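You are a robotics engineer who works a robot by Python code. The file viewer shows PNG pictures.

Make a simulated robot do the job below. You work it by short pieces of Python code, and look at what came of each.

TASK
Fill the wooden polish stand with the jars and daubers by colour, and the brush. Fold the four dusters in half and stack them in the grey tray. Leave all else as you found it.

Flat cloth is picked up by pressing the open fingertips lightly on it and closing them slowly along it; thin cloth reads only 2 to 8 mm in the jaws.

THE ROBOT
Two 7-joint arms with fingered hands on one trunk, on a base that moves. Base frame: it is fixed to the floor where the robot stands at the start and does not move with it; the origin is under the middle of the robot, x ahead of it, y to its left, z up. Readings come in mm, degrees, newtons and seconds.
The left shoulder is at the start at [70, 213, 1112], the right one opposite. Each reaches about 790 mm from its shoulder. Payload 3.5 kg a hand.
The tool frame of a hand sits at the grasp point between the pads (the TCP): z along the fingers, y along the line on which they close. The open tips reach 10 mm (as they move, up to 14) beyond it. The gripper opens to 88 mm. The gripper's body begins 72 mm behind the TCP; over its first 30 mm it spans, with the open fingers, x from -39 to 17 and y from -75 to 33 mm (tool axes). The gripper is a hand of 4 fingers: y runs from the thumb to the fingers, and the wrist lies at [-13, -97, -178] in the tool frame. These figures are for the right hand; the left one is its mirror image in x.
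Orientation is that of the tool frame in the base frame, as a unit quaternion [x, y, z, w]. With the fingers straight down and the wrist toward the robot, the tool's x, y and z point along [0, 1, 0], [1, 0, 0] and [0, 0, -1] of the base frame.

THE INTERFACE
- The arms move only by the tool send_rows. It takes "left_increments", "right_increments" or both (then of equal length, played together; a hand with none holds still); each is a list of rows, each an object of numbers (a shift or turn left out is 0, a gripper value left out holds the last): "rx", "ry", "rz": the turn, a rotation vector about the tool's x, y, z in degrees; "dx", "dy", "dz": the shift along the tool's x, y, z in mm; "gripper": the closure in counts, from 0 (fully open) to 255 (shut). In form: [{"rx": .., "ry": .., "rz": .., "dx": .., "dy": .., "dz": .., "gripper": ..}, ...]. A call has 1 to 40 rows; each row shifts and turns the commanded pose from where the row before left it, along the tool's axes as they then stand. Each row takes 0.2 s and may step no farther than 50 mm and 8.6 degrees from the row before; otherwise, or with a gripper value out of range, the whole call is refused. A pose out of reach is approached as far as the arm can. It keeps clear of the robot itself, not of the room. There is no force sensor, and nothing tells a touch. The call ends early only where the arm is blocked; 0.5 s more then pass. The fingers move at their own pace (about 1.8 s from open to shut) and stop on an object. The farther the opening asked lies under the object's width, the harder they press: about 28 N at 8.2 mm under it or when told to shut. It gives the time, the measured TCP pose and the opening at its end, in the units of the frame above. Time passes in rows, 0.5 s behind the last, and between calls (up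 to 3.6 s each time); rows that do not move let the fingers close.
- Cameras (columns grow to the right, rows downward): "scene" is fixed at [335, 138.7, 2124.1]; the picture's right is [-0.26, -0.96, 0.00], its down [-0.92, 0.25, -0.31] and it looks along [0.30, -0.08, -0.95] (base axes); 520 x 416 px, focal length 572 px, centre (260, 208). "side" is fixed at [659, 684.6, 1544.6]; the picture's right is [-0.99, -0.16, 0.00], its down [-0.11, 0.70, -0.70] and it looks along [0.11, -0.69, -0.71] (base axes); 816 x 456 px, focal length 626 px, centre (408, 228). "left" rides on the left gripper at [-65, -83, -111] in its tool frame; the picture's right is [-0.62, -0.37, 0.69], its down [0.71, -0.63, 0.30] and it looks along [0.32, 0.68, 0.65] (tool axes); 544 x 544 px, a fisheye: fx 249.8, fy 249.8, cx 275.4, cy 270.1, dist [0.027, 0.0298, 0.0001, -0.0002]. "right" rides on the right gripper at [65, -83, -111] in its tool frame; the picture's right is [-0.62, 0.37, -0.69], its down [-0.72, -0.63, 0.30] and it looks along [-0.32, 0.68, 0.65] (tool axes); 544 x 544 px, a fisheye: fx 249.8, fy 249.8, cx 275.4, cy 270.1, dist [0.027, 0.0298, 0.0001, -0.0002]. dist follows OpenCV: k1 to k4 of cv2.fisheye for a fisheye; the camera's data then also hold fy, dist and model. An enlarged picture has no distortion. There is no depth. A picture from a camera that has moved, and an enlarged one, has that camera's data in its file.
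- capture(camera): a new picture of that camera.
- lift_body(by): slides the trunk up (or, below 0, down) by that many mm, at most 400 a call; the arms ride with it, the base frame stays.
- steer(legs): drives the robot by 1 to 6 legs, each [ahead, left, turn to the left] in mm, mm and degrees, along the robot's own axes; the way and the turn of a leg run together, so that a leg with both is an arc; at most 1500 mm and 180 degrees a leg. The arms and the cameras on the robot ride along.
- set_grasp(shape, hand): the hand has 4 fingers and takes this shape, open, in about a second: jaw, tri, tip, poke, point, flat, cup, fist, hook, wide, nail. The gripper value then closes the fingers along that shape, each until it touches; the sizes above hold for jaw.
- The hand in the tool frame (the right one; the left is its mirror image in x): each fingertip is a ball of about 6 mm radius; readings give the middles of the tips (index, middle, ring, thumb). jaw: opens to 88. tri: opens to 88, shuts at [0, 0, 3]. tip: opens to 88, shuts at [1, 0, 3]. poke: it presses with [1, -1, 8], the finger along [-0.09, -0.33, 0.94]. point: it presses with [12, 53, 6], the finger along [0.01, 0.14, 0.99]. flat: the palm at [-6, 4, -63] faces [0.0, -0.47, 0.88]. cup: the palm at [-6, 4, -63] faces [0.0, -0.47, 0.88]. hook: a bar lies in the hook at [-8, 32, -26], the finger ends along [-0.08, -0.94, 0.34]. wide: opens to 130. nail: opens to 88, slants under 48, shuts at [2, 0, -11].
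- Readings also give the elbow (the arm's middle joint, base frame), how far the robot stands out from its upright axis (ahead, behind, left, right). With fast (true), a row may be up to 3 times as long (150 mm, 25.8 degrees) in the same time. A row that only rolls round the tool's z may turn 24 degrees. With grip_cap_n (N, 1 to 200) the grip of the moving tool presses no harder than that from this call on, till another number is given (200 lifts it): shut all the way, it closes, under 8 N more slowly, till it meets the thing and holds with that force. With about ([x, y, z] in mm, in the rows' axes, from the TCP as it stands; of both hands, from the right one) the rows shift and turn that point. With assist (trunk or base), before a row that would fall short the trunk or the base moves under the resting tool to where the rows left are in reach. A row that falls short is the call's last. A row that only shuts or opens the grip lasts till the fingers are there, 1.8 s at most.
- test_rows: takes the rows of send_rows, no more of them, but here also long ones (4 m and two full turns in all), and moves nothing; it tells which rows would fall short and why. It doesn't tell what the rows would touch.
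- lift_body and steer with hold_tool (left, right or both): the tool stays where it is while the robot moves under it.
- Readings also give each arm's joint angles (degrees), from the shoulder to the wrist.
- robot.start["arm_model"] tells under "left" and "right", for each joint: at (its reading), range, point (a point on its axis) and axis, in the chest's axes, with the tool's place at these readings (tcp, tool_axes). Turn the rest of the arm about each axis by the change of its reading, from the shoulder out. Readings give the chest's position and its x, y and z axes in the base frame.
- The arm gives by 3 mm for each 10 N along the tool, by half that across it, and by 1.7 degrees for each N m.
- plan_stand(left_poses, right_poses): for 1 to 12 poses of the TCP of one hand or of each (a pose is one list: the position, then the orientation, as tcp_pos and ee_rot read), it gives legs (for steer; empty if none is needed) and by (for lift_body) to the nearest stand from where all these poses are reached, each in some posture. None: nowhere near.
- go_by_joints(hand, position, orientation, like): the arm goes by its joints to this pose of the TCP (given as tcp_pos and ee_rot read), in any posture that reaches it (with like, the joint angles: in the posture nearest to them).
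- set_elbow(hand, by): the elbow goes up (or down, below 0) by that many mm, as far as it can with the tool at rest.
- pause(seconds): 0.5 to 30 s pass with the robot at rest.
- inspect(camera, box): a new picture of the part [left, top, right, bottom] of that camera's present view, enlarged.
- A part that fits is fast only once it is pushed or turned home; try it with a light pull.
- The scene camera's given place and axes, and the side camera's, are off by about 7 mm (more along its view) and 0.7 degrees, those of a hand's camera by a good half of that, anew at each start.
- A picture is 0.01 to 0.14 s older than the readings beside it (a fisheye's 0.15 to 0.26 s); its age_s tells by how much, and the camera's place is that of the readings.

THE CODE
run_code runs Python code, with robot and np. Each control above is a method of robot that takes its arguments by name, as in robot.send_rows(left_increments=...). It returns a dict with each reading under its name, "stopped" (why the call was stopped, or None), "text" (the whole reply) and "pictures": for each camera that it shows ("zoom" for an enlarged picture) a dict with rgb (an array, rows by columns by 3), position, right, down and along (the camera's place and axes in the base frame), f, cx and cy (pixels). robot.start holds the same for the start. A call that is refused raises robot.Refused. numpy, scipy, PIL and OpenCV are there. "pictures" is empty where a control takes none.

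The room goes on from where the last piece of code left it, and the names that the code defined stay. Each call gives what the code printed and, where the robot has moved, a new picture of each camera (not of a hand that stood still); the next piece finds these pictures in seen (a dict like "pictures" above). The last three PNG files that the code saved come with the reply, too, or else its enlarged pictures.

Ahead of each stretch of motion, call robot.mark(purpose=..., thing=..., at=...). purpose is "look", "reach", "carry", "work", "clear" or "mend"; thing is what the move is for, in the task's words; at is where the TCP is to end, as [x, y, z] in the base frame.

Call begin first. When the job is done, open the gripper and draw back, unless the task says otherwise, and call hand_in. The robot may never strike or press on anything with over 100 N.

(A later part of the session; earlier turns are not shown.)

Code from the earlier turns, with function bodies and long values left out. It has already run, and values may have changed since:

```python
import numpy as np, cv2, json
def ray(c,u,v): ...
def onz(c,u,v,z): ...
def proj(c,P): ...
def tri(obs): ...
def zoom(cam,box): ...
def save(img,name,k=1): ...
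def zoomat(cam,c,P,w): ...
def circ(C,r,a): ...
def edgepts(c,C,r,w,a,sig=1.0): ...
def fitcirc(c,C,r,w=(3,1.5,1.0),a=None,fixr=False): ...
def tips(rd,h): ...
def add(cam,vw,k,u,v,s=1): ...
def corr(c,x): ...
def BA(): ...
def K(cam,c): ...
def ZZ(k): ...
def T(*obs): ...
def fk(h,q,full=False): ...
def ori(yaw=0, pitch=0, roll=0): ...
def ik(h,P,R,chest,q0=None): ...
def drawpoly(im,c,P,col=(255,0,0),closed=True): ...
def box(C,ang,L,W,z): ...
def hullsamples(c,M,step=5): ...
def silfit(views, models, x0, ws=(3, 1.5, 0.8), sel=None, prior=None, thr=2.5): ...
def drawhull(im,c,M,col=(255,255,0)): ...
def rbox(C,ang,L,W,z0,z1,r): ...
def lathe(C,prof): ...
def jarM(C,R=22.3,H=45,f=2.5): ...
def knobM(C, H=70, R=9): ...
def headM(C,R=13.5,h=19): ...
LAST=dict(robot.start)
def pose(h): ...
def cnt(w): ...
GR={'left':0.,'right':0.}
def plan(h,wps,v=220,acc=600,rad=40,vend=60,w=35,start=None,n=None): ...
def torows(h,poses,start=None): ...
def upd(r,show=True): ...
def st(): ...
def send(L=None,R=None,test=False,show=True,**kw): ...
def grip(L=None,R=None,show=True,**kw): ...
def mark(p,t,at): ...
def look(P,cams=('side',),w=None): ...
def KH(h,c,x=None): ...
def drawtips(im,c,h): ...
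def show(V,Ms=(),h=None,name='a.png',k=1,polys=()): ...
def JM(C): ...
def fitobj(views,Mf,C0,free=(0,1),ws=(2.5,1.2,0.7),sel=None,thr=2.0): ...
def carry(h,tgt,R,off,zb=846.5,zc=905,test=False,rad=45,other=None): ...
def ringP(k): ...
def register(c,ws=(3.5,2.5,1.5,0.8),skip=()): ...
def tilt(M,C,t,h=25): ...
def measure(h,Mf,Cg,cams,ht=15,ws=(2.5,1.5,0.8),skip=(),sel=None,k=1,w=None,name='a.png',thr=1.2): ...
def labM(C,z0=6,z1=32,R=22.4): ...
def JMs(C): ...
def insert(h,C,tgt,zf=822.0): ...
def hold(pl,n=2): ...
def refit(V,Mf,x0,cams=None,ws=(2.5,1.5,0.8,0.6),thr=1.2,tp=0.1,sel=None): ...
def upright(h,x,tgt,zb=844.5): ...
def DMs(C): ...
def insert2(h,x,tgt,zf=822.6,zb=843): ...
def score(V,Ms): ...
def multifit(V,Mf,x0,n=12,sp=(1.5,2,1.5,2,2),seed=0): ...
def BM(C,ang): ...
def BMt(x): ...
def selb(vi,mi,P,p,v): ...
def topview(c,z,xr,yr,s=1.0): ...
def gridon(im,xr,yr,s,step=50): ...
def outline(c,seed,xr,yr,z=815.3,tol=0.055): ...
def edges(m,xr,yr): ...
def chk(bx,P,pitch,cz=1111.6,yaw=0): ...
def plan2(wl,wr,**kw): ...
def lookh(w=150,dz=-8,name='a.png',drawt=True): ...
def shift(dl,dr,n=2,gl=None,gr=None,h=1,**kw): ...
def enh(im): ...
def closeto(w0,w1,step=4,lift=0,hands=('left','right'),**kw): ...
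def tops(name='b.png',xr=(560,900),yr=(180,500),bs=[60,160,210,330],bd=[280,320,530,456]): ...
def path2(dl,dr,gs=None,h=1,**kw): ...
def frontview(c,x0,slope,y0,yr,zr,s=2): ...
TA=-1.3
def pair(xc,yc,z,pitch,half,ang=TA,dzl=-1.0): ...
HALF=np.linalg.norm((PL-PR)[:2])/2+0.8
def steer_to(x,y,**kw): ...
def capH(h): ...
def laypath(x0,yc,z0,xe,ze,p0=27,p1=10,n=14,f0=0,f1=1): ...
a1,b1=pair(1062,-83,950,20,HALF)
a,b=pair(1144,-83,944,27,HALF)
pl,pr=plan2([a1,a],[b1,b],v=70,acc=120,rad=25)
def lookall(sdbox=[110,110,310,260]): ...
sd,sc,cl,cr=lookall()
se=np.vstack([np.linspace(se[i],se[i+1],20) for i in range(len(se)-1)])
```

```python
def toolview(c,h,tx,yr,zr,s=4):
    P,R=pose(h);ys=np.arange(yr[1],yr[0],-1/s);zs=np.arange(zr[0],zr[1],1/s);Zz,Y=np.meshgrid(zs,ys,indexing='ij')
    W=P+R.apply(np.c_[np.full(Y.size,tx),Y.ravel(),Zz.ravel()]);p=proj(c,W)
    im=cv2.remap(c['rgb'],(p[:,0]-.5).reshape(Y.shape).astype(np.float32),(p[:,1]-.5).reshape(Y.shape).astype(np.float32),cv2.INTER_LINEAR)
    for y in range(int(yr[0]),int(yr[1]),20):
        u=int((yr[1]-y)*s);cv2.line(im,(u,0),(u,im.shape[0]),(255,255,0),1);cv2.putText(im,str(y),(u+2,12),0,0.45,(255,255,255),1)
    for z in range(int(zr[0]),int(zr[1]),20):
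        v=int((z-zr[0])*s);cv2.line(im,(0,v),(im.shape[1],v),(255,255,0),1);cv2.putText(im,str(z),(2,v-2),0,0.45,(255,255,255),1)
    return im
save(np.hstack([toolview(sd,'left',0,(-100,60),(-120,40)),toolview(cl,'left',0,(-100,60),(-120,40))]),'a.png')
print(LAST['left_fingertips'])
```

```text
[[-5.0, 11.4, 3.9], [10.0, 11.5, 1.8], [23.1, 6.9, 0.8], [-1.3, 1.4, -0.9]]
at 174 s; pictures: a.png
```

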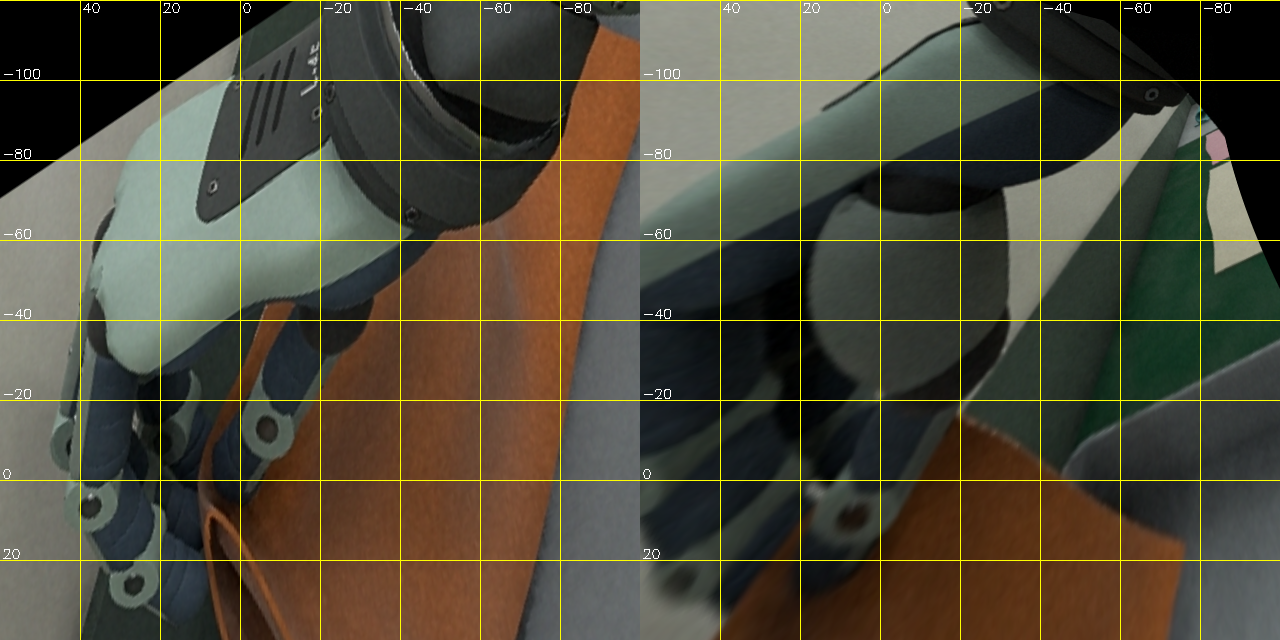

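```python
def poses(pts,yc=-83):
    L=[];R=[]
    for x,z,p,d in pts:
        a,b=pair(x,yc,z,p,HALF,dzl=d);L.append(a);R.append(b)
    return L,R
pts=[(1146,947,27,-4),(1149,949,27,-7.5)]+[(1150,949,27,-7.5)]*3+[(1147,947.5,27,-7.5),(1140,944.5,26.5,-7.5),(1130,940.5,25.5,-7.5),(1120,937.5,24.5,-7.5),(1110,934.5,23.5,-7.5),(1100,931,22.5,-7),(1091,927.5,21.5,-6.5)]
L,R=poses(pts)
mark('carry','orange duster',[1014,17,845])
r=send(L=hold(L,1),R=hold(R,1))
sd,sc,cl,cr=lookall()
```

```text
left [1093.    17.8  921.8] yaw/pitch/roll [-1.27 21.76  0.16] w 8.3 q [114   5  33  70  24  16 -18]
right [1088.1 -183.8  934.7] yaw/pitch/roll [-1.13 21.19 -0.12] w 9.1 q [120  -5  19  71  20  11  -1]
t 176.5 base [360.8, -83.2, -0.3] chest [366.4, -81.9, 1111.9]
left rows 13 err [-0.27  0.86  0.8 ]
right rows 13 err [-0.63 -0.86  0.7 ]
at 176 s; pictures: scene, right, left, side, a.png, b.png
```

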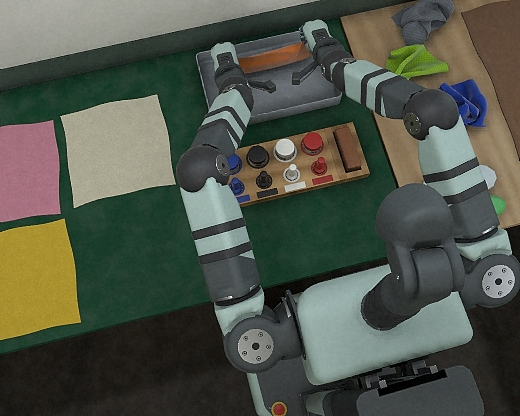

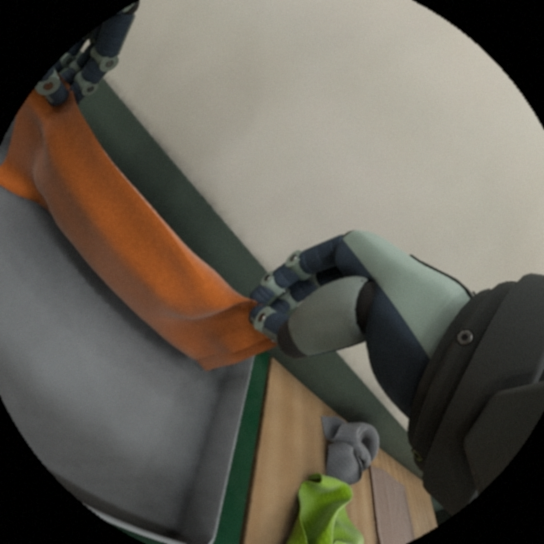

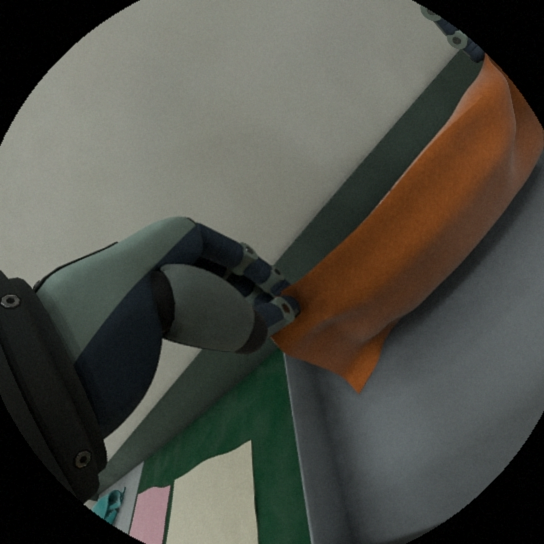

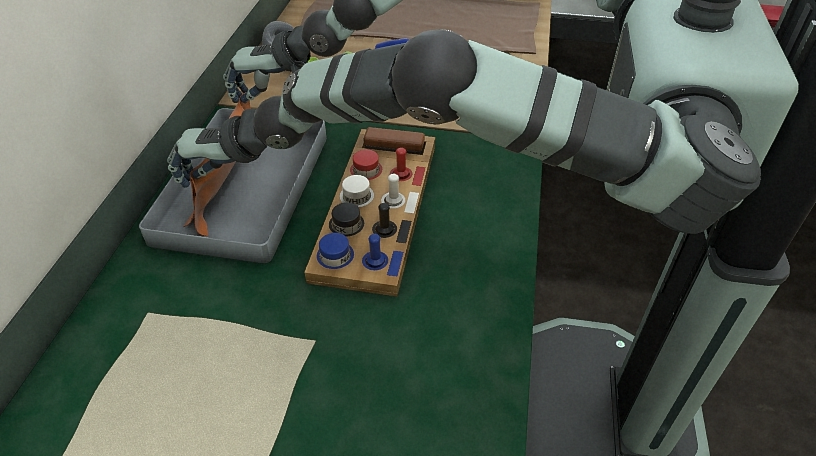

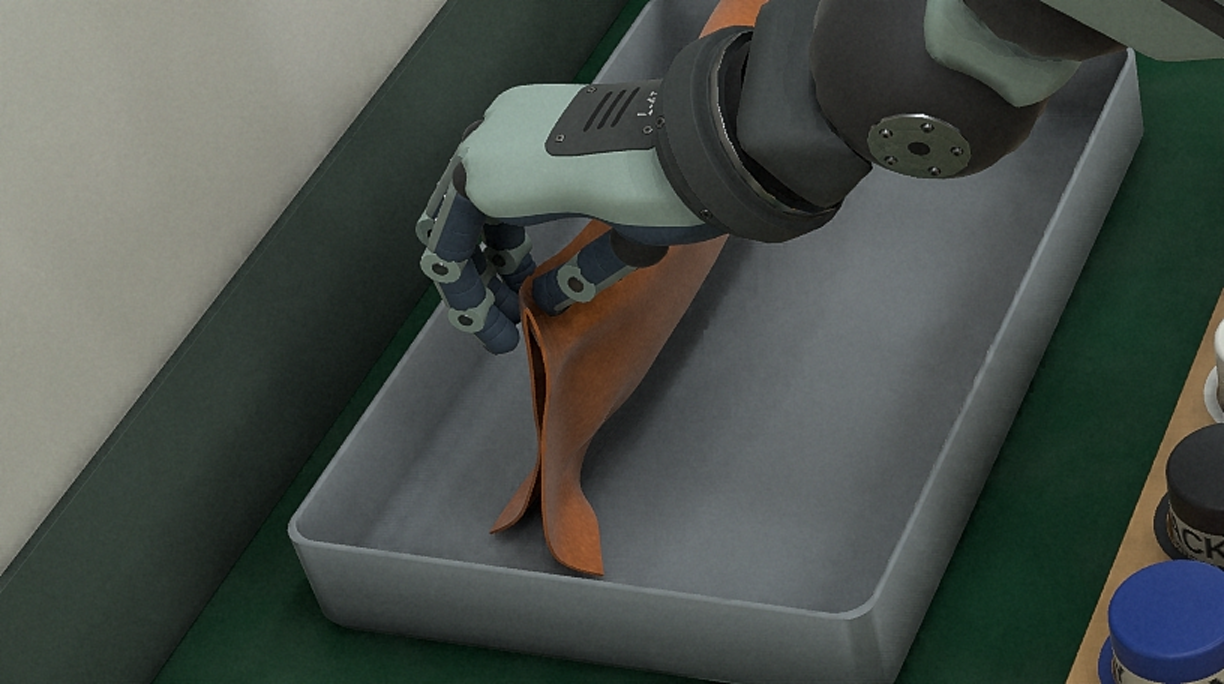

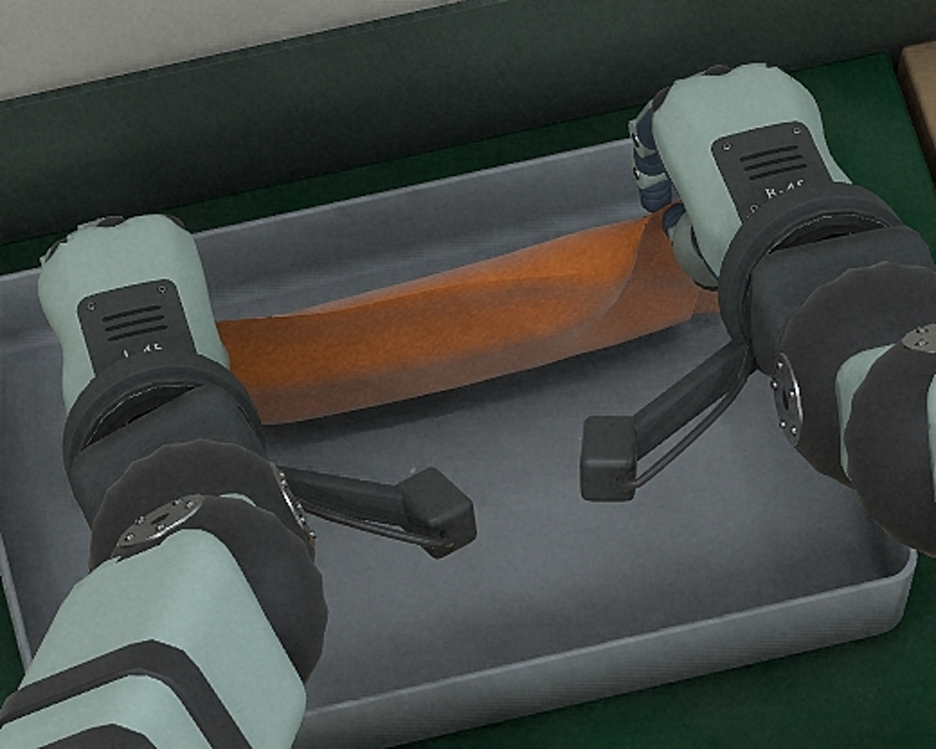

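```python
pts=[(1089,929.5,21.5,-3.5),(1086,931.5,21,-0.5),(1083,932.5,20.5,1.5)]
L,R=poses(pts)
r=send(L=hold(L,2),R=hold(R,2))
sd,sc,cl,cr=lookall()
```

```text
left [1085.    16.4  933.6] yaw/pitch/roll [-1.33 20.2   0.07] w 8.3 q [116   6  34  72  26  14 -17]
right [1080.5 -182.8  930.8] yaw/pitch/roll [-1.51 21.03  0.11] w 9.1 q [120  -5  19  73  20  12   0]
t 177.5 base [360.8, -83.2, -0.3] chest [366.4, -82.0, 1111.9]
left rows 5 err [-0.27 -0.54 -0.4 ]
right rows 5 err [-0.23  0.14 -0.2 ]
at 178 s; pictures: scene, right, left, side, a.png, b.png
```

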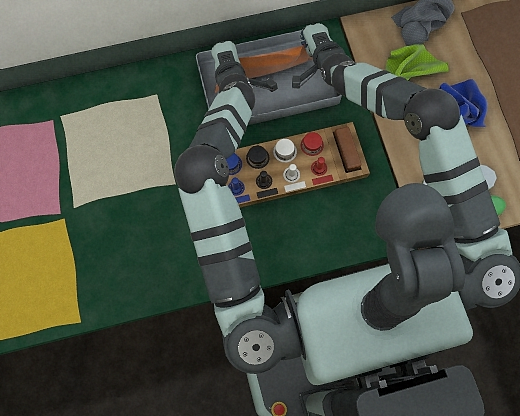

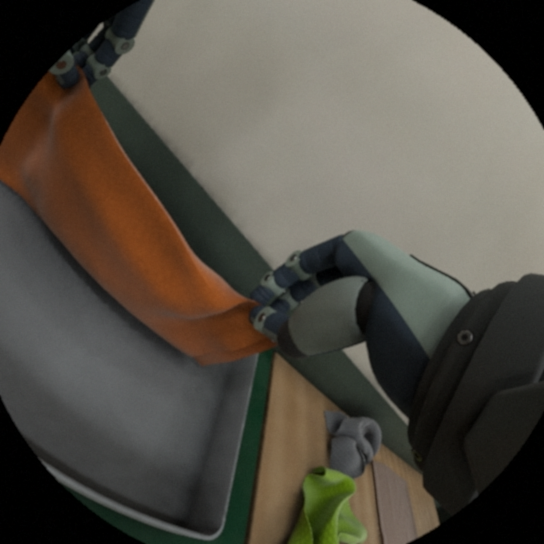

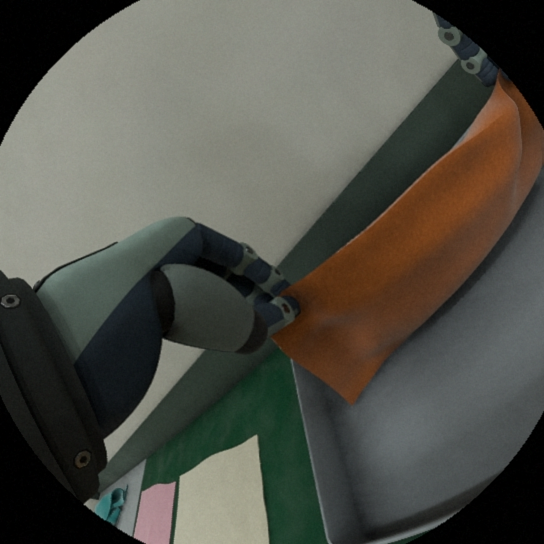

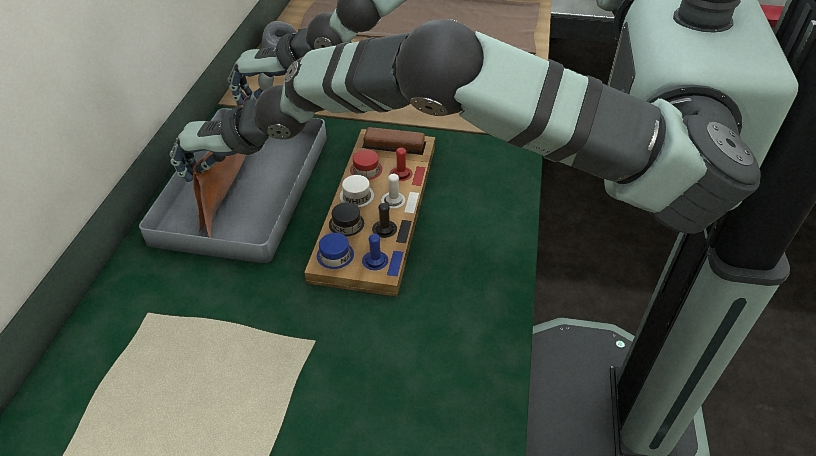

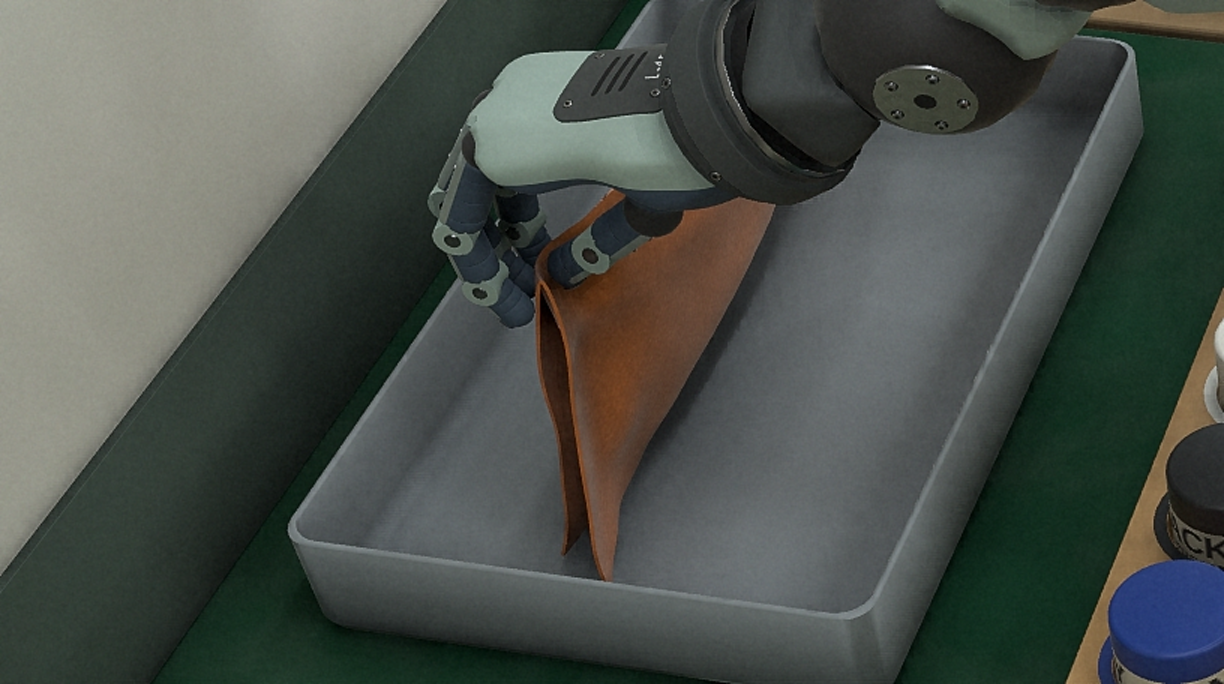

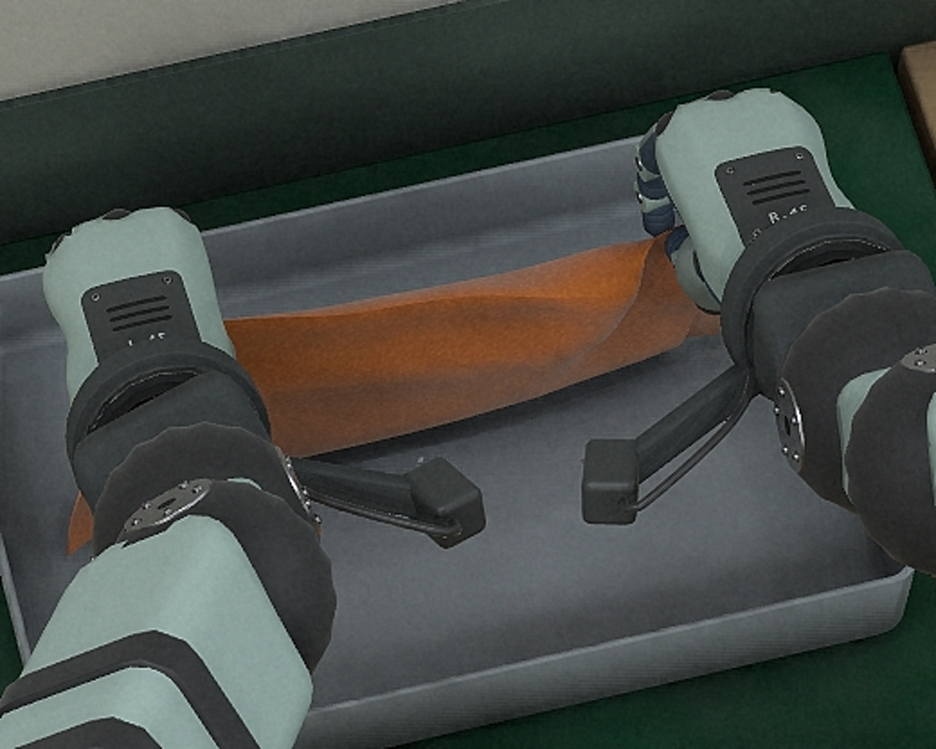

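```python
def pair(xc,yc,z,pitch,half,ang=TA,dzl=-1.0,toe=0):
    u=np.array([-np.sin(np.radians(ang)),np.cos(np.radians(ang)),0])*half;C=np.array([xc,yc,z])
    return (C+u+[0,0,dzl],ori(ang-toe,pitch),None),(C-u-[0,0,dzl],ori(ang+toe,pitch),None)
a1,b1=pair(1090,-83,957,24,HALF,dzl=-2,toe=5);a,b=pair(1146,-83,951,30,HALF,dzl=-5,toe=22)
pl,pr=plan2([a1,a],[b1,b],v=70,acc=120,rad=20,w=20)
txt=robot.test_rows(left_increments=torows('left',pl),right_increments=torows('right',pr))['text'];print(txt)
assert txt.startswith('every row')
mark('mend','orange duster',a[0])
r=send(L=hold(pl,4),R=hold(pr,4))
sd,sc,cl,cr=lookall()
```

```text
every row is in reach
left fingertips at the last pose, as now bent (base frame): [[1157.0, 8.0, 949.0], [1162.0, 22.0, 950.0], [1164.0, 35.0, 948.0], [1148.0, 15.0, 947.0]]
right fingertips at the last pose, as now bent (base frame): [[1151.0, -173.0, 958.0], [1158.0, -187.0, 958.0], [1157.0, -203.0, 959.0], [1143.0, -182.0, 956.0]]
left [1148.5   17.3  946. ] yaw/pitch/roll [-23.32  30.34  -0.11] w 8.3 q [105  10  28  48  -9   0 -37]
right [1144.2 -183.5  955.5] yaw/pitch/roll [20.58 29.59 -0.38] w 9.1 q [110   2  12  51 -12   4 -20]
t 180.5 base [360.8, -83.2, -0.3] chest [366.8, -81.8, 1111.9]
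left rows 14 err [0.23 0.36 0.  ]
right rows 14 err [ 0.47 -0.56 -0.5 ]
at 181 s; pictures: scene, right, left, side, a.png, b.png
```

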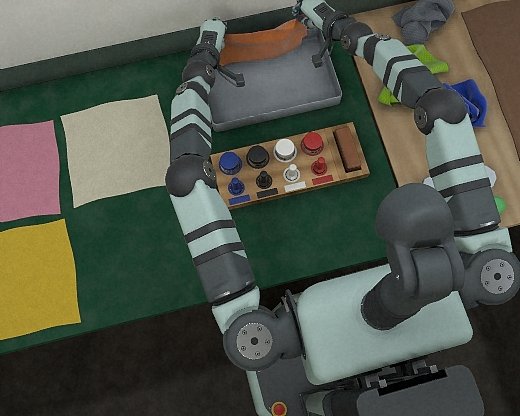

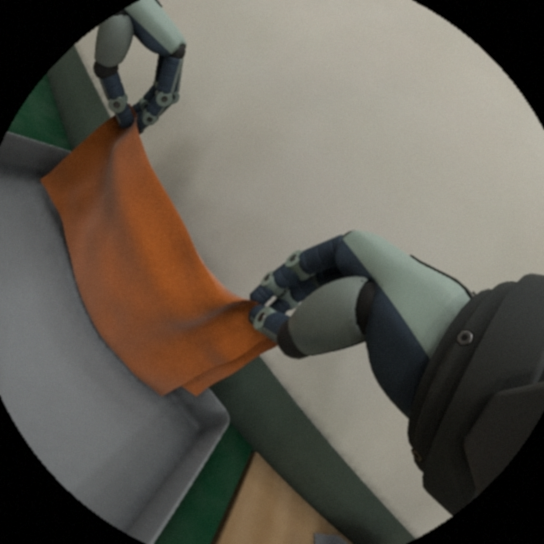

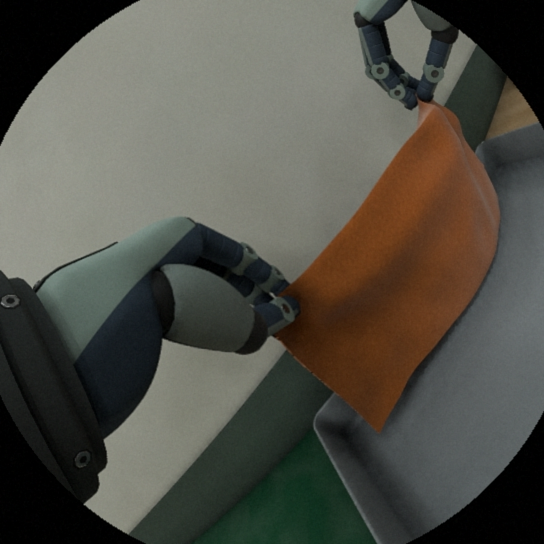

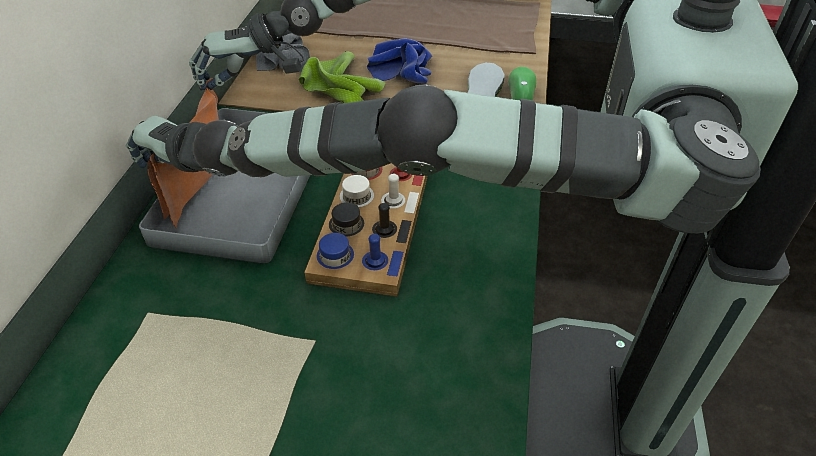

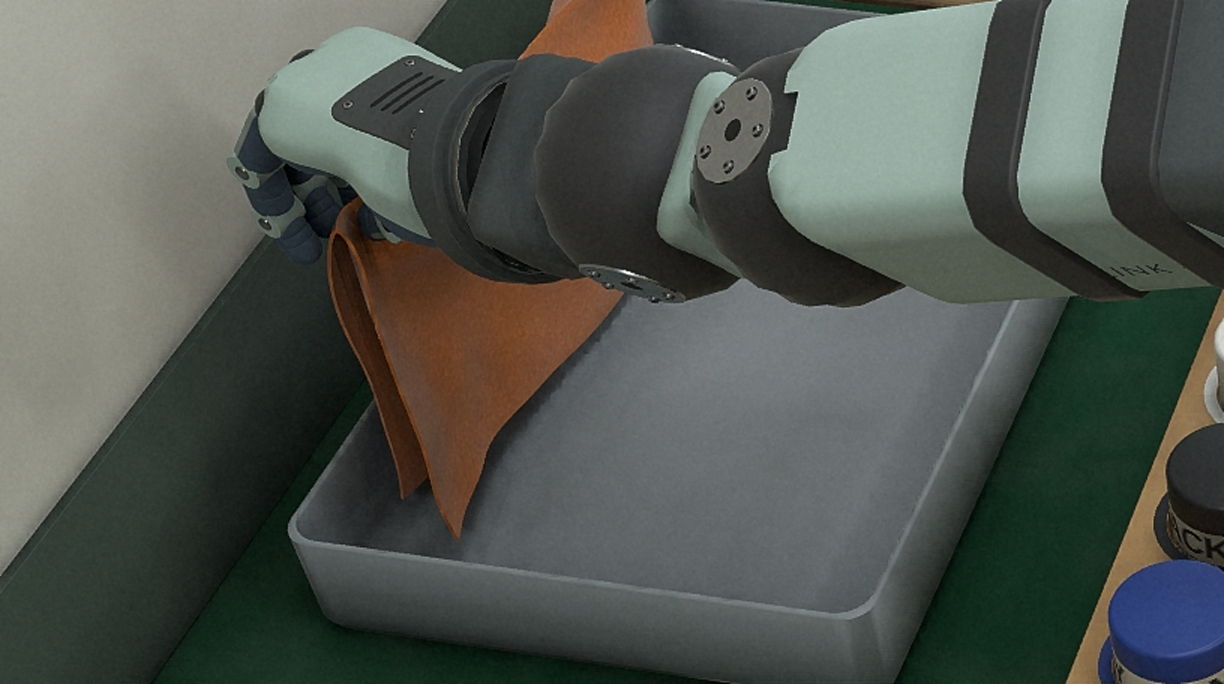

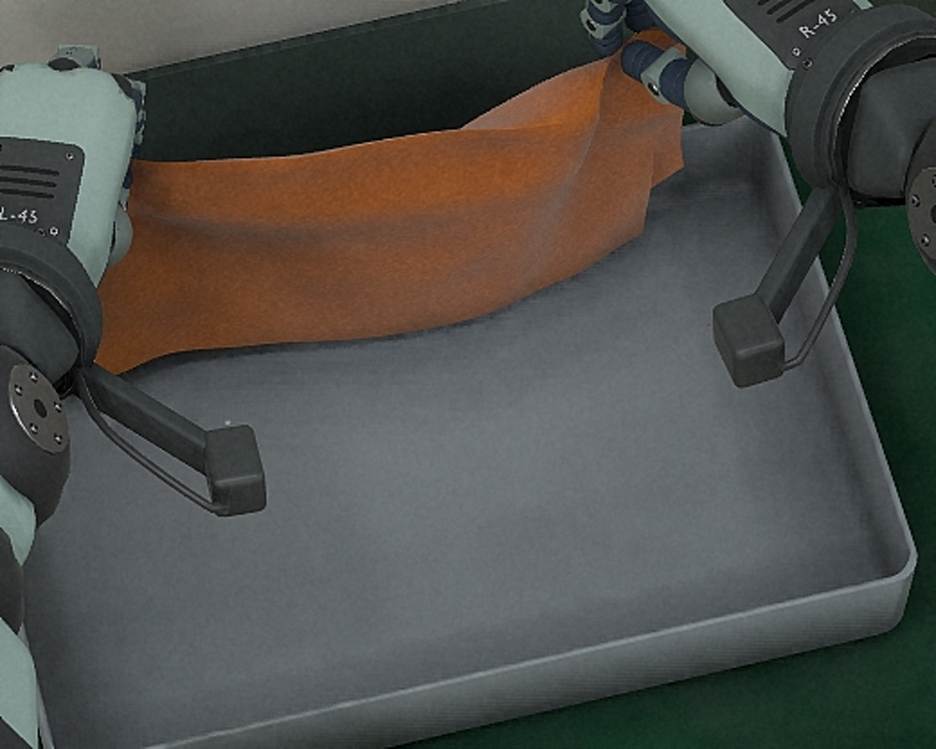

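```python
def poses(pts,yc=-83):
    L=[];R=[]
    for x,z,p,d,t in pts:
        a,b=pair(x,yc,z,p,HALF,dzl=d,toe=t);L.append(a);R.append(b)
    return L,R
pts=[(1151,952.5,31,-4,24),(1156,953.5,32,-3,26),(1158,953.5,32,-3,26),(1158,953,32,-3,26),(1155,950.5,32,-3,26),(1148,946.5,32,-3,26),(1139,942.5,31.5,-3,26),(1129,939,31,-3,26),(1119,936,30.5,-3,26),(1110,933,30,-3,26),(1103,930,29.5,-3,26)]
L,R=poses(pts)
mark('carry','orange duster',[1010,17,850])
r=send(L=hold(L,1),R=hold(R,1))
sd,sc,cl,cr=lookall()
```

```text
left [1105.    17.6  927.5] yaw/pitch/roll [-27.18  29.36  -0.15] w 8.3 q [110  14  25  65 -14   7 -41]
right [1100.6 -182.9  932.9] yaw/pitch/roll [24.72 29.35  0.37] w 9.1 q [114   5  10  67 -19  12 -26]
t 183.3 base [360.8, -83.2, -0.3] chest [366.5, -81.8, 1111.9]
left rows 12 err [-0.27  0.66  0.5 ]
right rows 12 err [-0.13  0.04 -0.1 ]
at 183 s; pictures: scene, right, left, side, a.png, b.png
```

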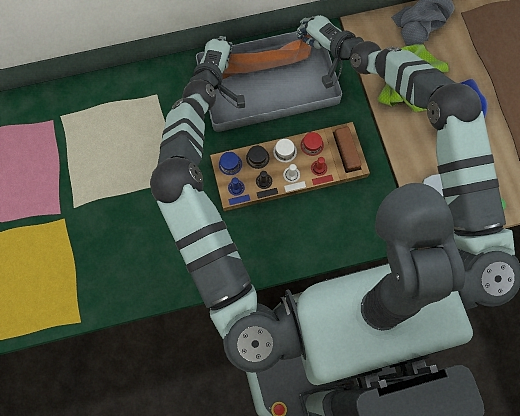

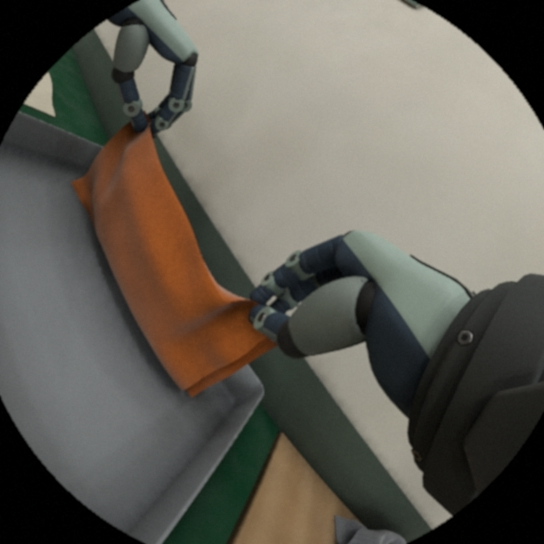

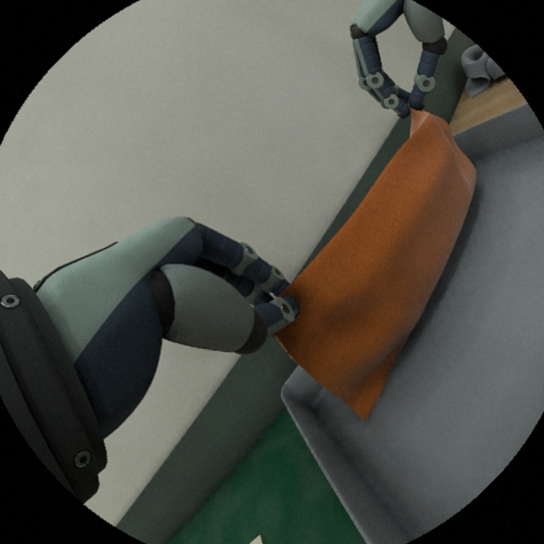

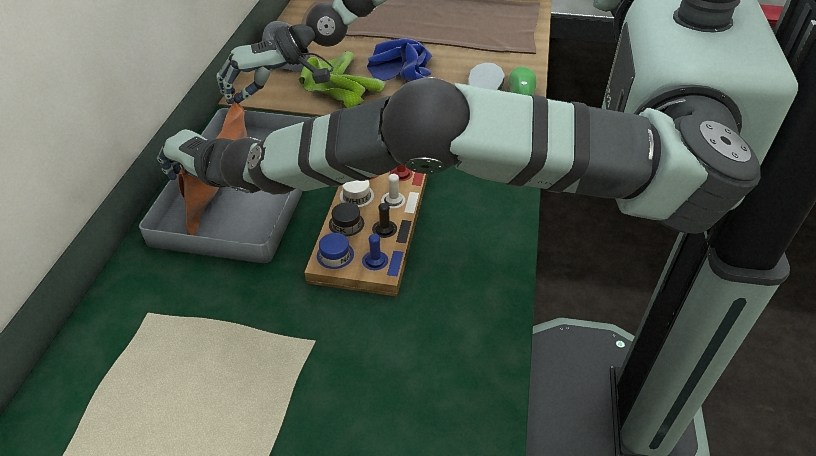

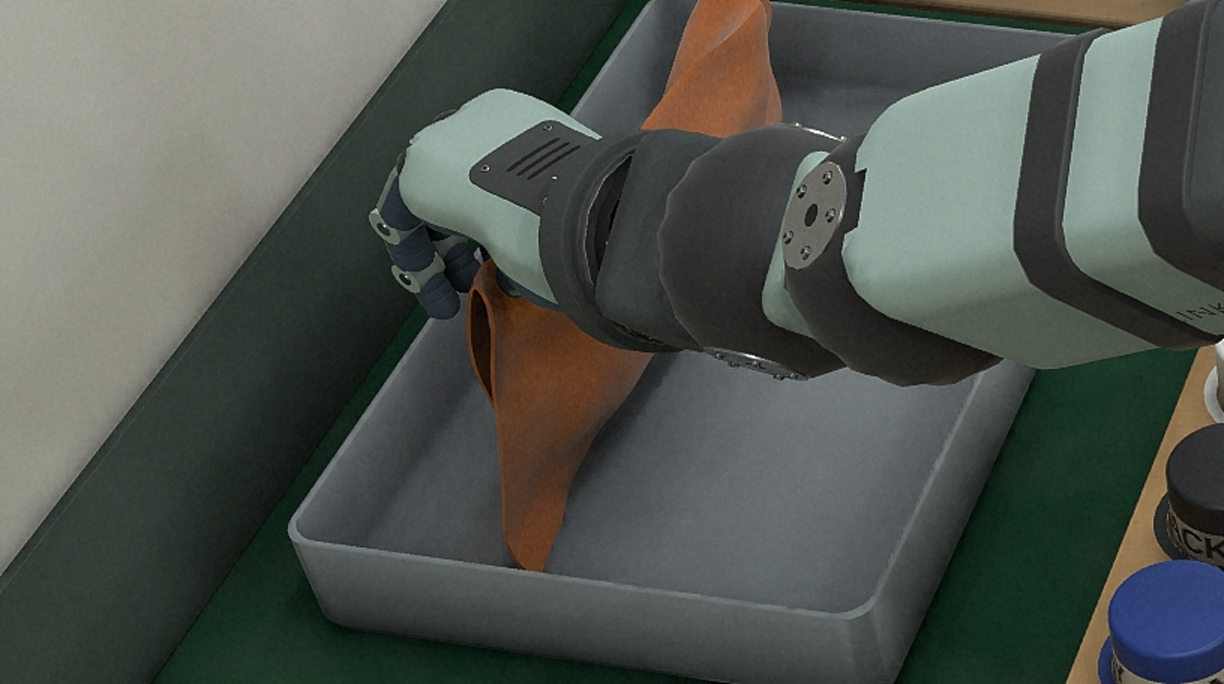

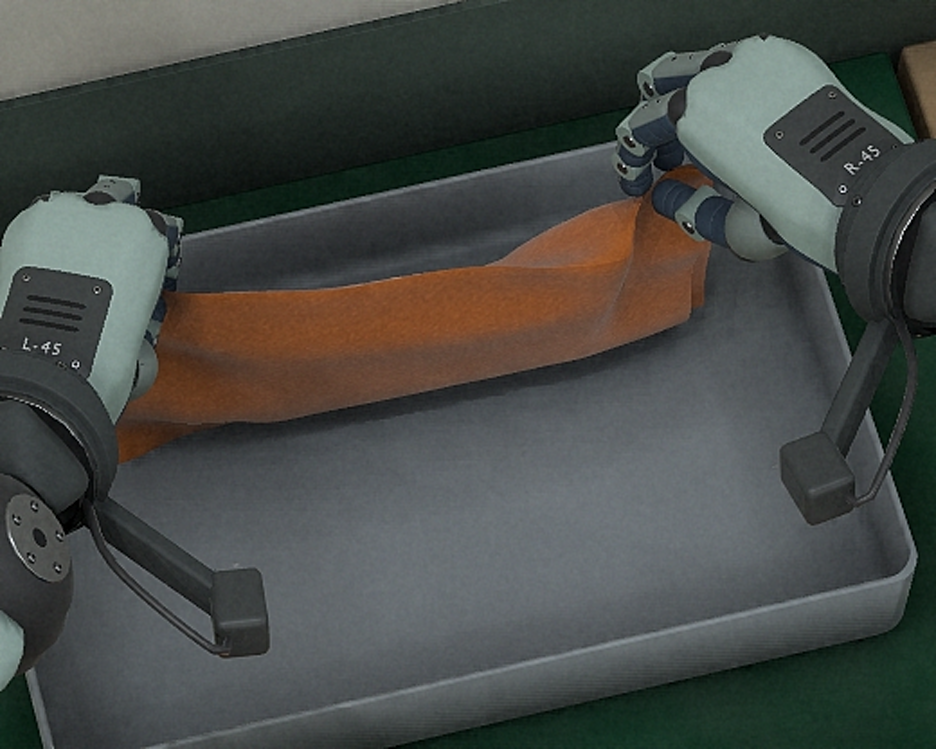

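```python
PL,RL=pose('left');PR,RR_=pose('right')
L=[(np.array(p),ori(TA-26,pt),None) for p,pt in [((1103,16.5,930),29),((1099,15.5,932),28.5),((1095,14.5,932),28),((1091,14,931),27.5),((1088,14,929),27)]]
R=[(np.array(p),ori(TA+26,pt),None) for p,pt in [((1097,-183,930),29),((1091,-183,925),28),((1084,-183,919),27),((1077,-183,913),26),((1072,-183,909),25)]]
r=send(L=hold(L,1),R=hold(R,1))
sd,sc,cl,cr=lookall()
```

```text
left [1087.9   13.5  928.7] yaw/pitch/roll [-27.42  27.23   0.25] w 8.3 q [114  14  24  71 -11   8 -40]
right [1072.2 -183.   909.7] yaw/pitch/roll [24.78 25.25 -0.03] w 9.1 q [117   5   9  74 -17  14 -26]
t 184.8 base [360.8, -83.2, -0.3] chest [366.3, -81.9, 1112.0]
left rows 6 err [-0.1 -0.5 -0.3]
right rows 6 err [0.2 0.  0.7]
at 185 s; pictures: scene, right, left, side, a.png, b.png
```

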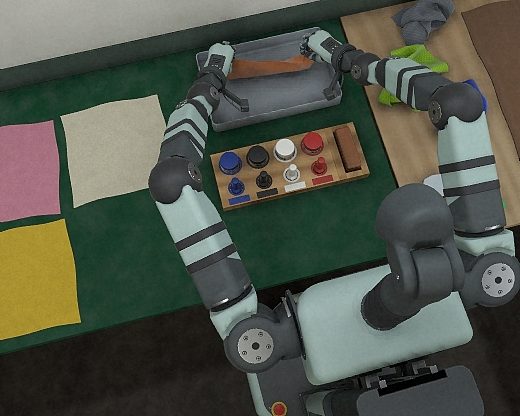

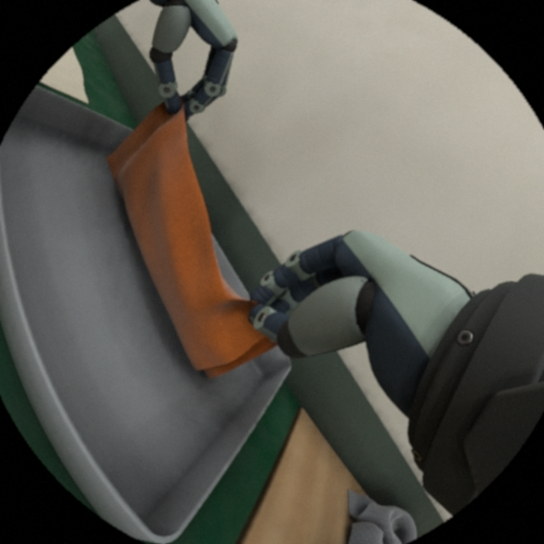

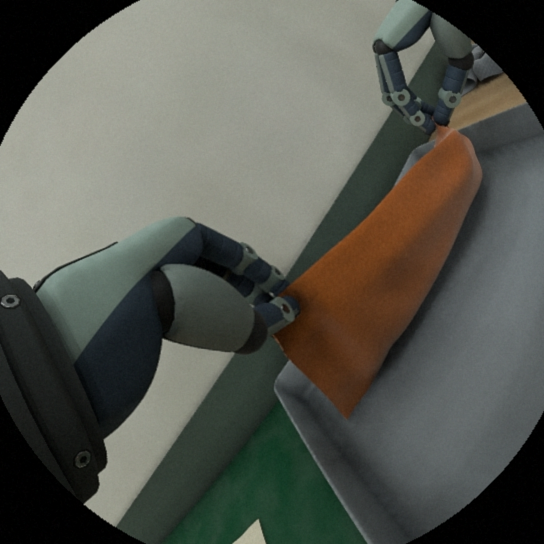

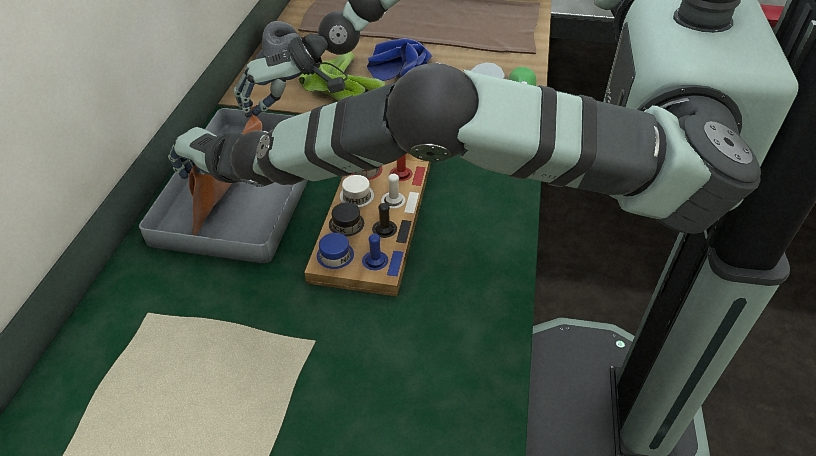

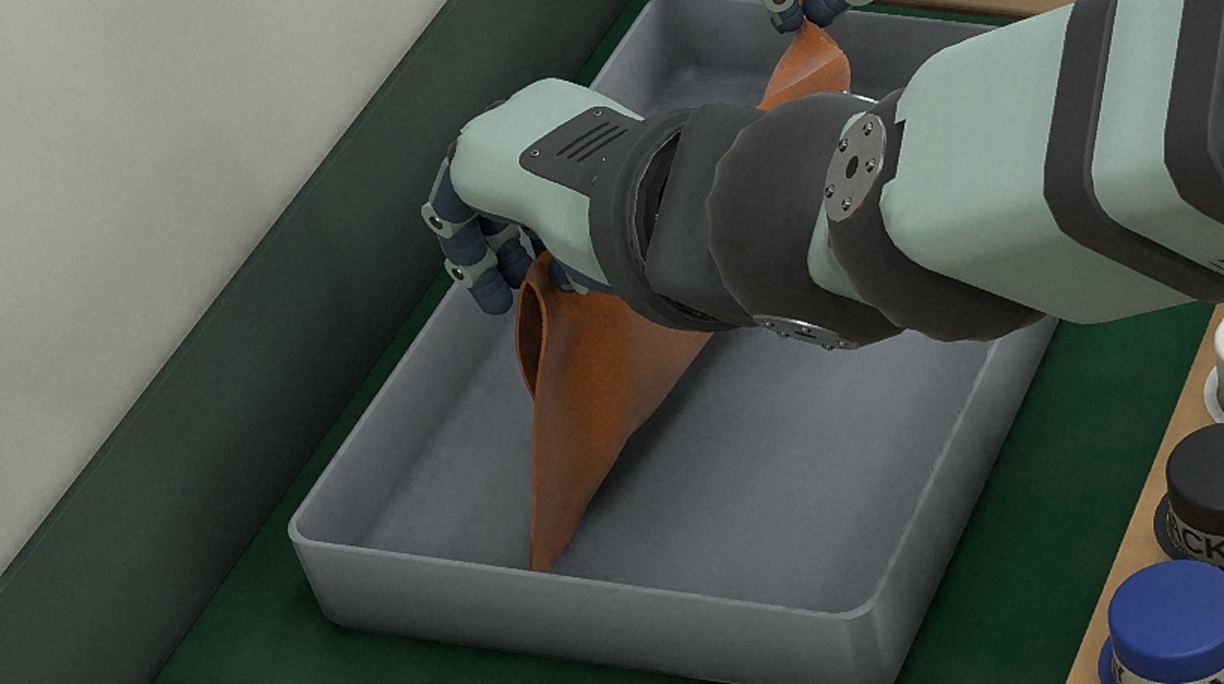

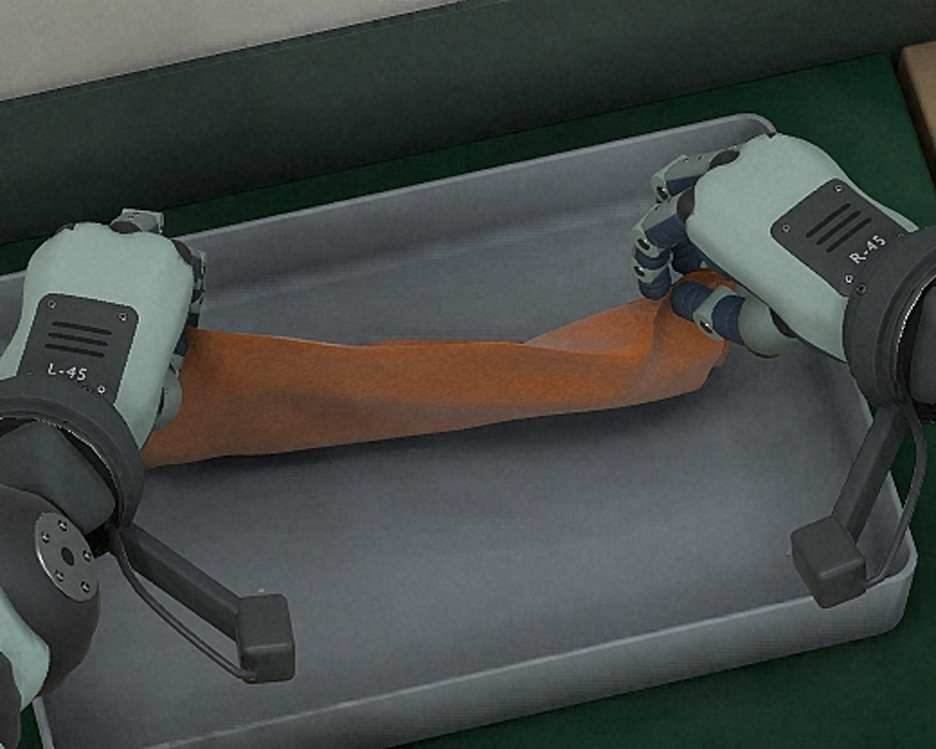

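```python
print(pose('left'),pose('right'),GR)
lookall()
```

```text
(array([1087.9,   13.5,  928.7]), Rotation.from_matrix(array([[ 0.46,  0.79,  0.41],
                            [ 0.89, -0.41, -0.21],
                            [ 0.  ,  0.46, -0.89]]))) (array([1072.2, -183. ,  909.7]), Rotation.from_matrix(array([[-0.42,  0.82,  0.39],
                            [ 0.91,  0.38,  0.18],
                            [-0.  ,  0.43, -0.9 ]]))) {'left': 255.0, 'right': 255.0}
at 185 s; pictures: a.png, b.png
```

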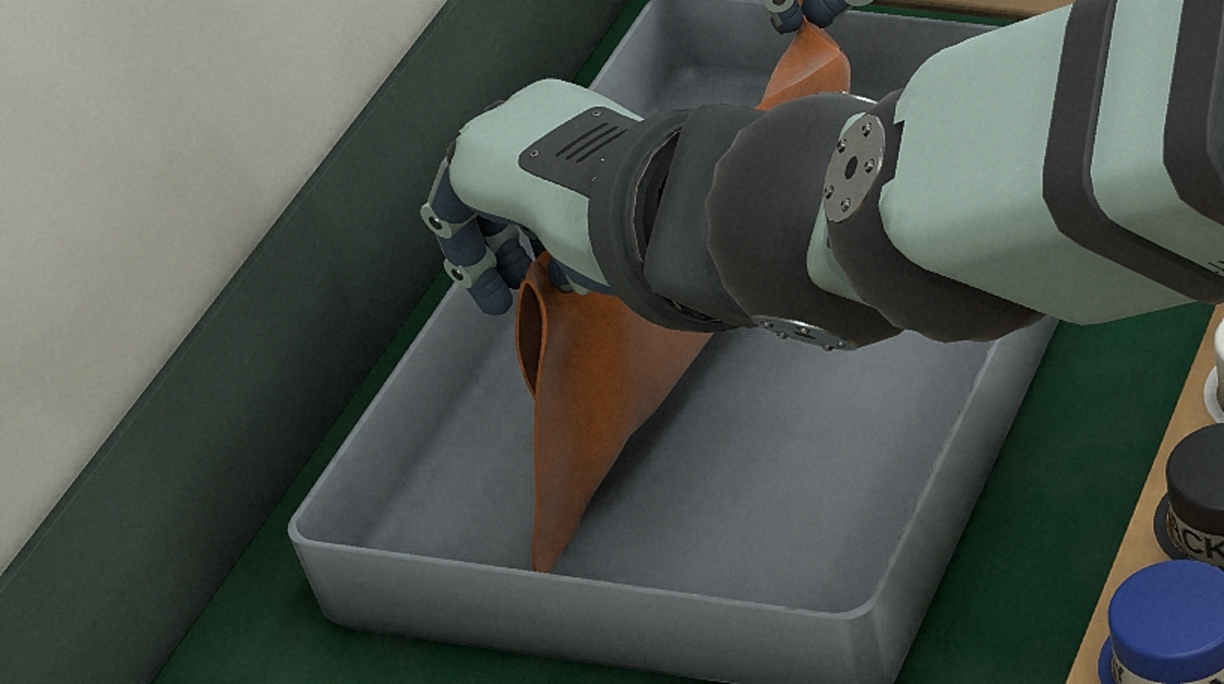

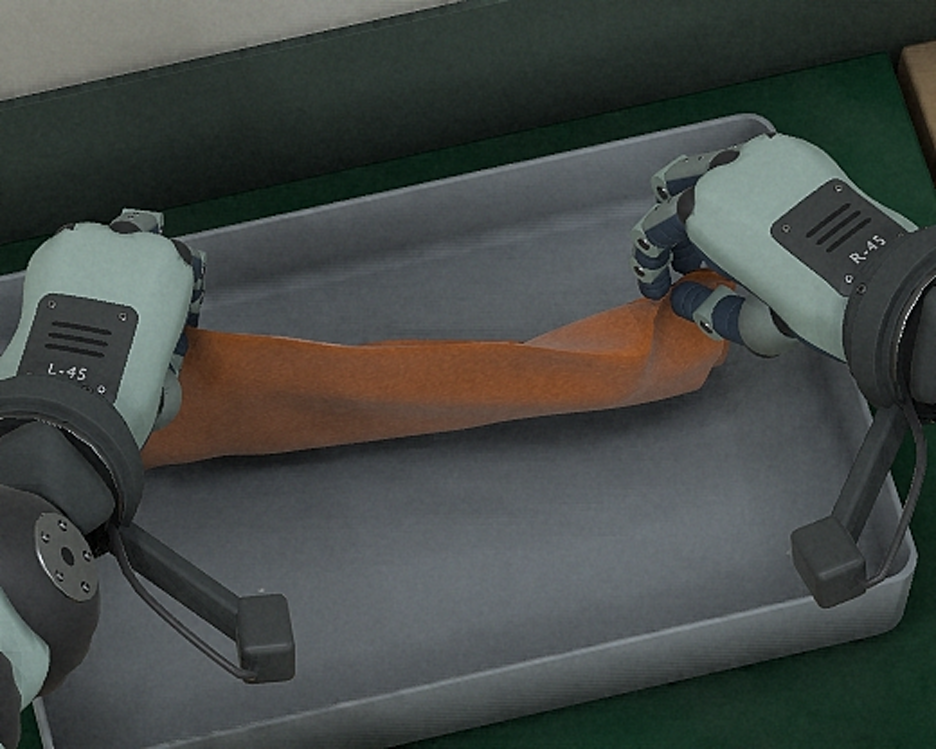

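```python
cl,cr=capH('left'),capH('right')
save(np.hstack([cl['rgb'],cr['rgb']]),'a.png',1.6)
print(LAST['text'])
```

```text
time: 184.8
left_tcp_pos: [1087.9, 13.5, 928.7]
left_ee_rot: [0.83, 0.505, 0.124, 0.2]
left_grip_width: 8.3
left_shape: jaw
left_fingertips: [[-5.0, 11.4, 3.9], [10.0, 11.5, 1.8], [23.1, 6.9, 0.8], [-1.3, 1.4, -0.9]]
left_joint angles: [113.6, 14.5, 24.1, 70.9, -11.3, 7.8, -40.3]
left_elbow: [708.9, 191.0, 1202.8]
right_tcp_pos: [1072.2, -183.0, 909.7]
right_ee_rot: [0.526, 0.822, 0.184, 0.118]
right_grip_width: 9.1
right_shape: jaw
right_fingertips: [[7.2, 9.8, 3.0], [-8.8, 10.7, 2.6], [-22.7, 5.9, -0.3], [2.3, -1.2, -0.9]]
right_joint angles: [116.6, 4.8, 9.2, 74.3, -17.4, 13.6, -26.0]
right_elbow: [706.1, -316.8, 1217.9]
left joints allow a turn about the tool's z of: [50.0, -80.0]
right joints allow a turn about the tool's z of: [90.0, -50.0]
trunk travel left (down, up): [-675.0, 165.0]
robot x, y, heading: [360.8, -83.2, -0.3]
stands out: [760.0, 260.0, 340.0, 280.0]
chest position: [366.3, -81.9, 1112.0]
chest axes: [[1.0, -0.0076, -0.0043], [0.0076, 1.0, -0.0001], [0.0043, 0.0001, 1.0]]
at 185 s; pictures: a.png
```

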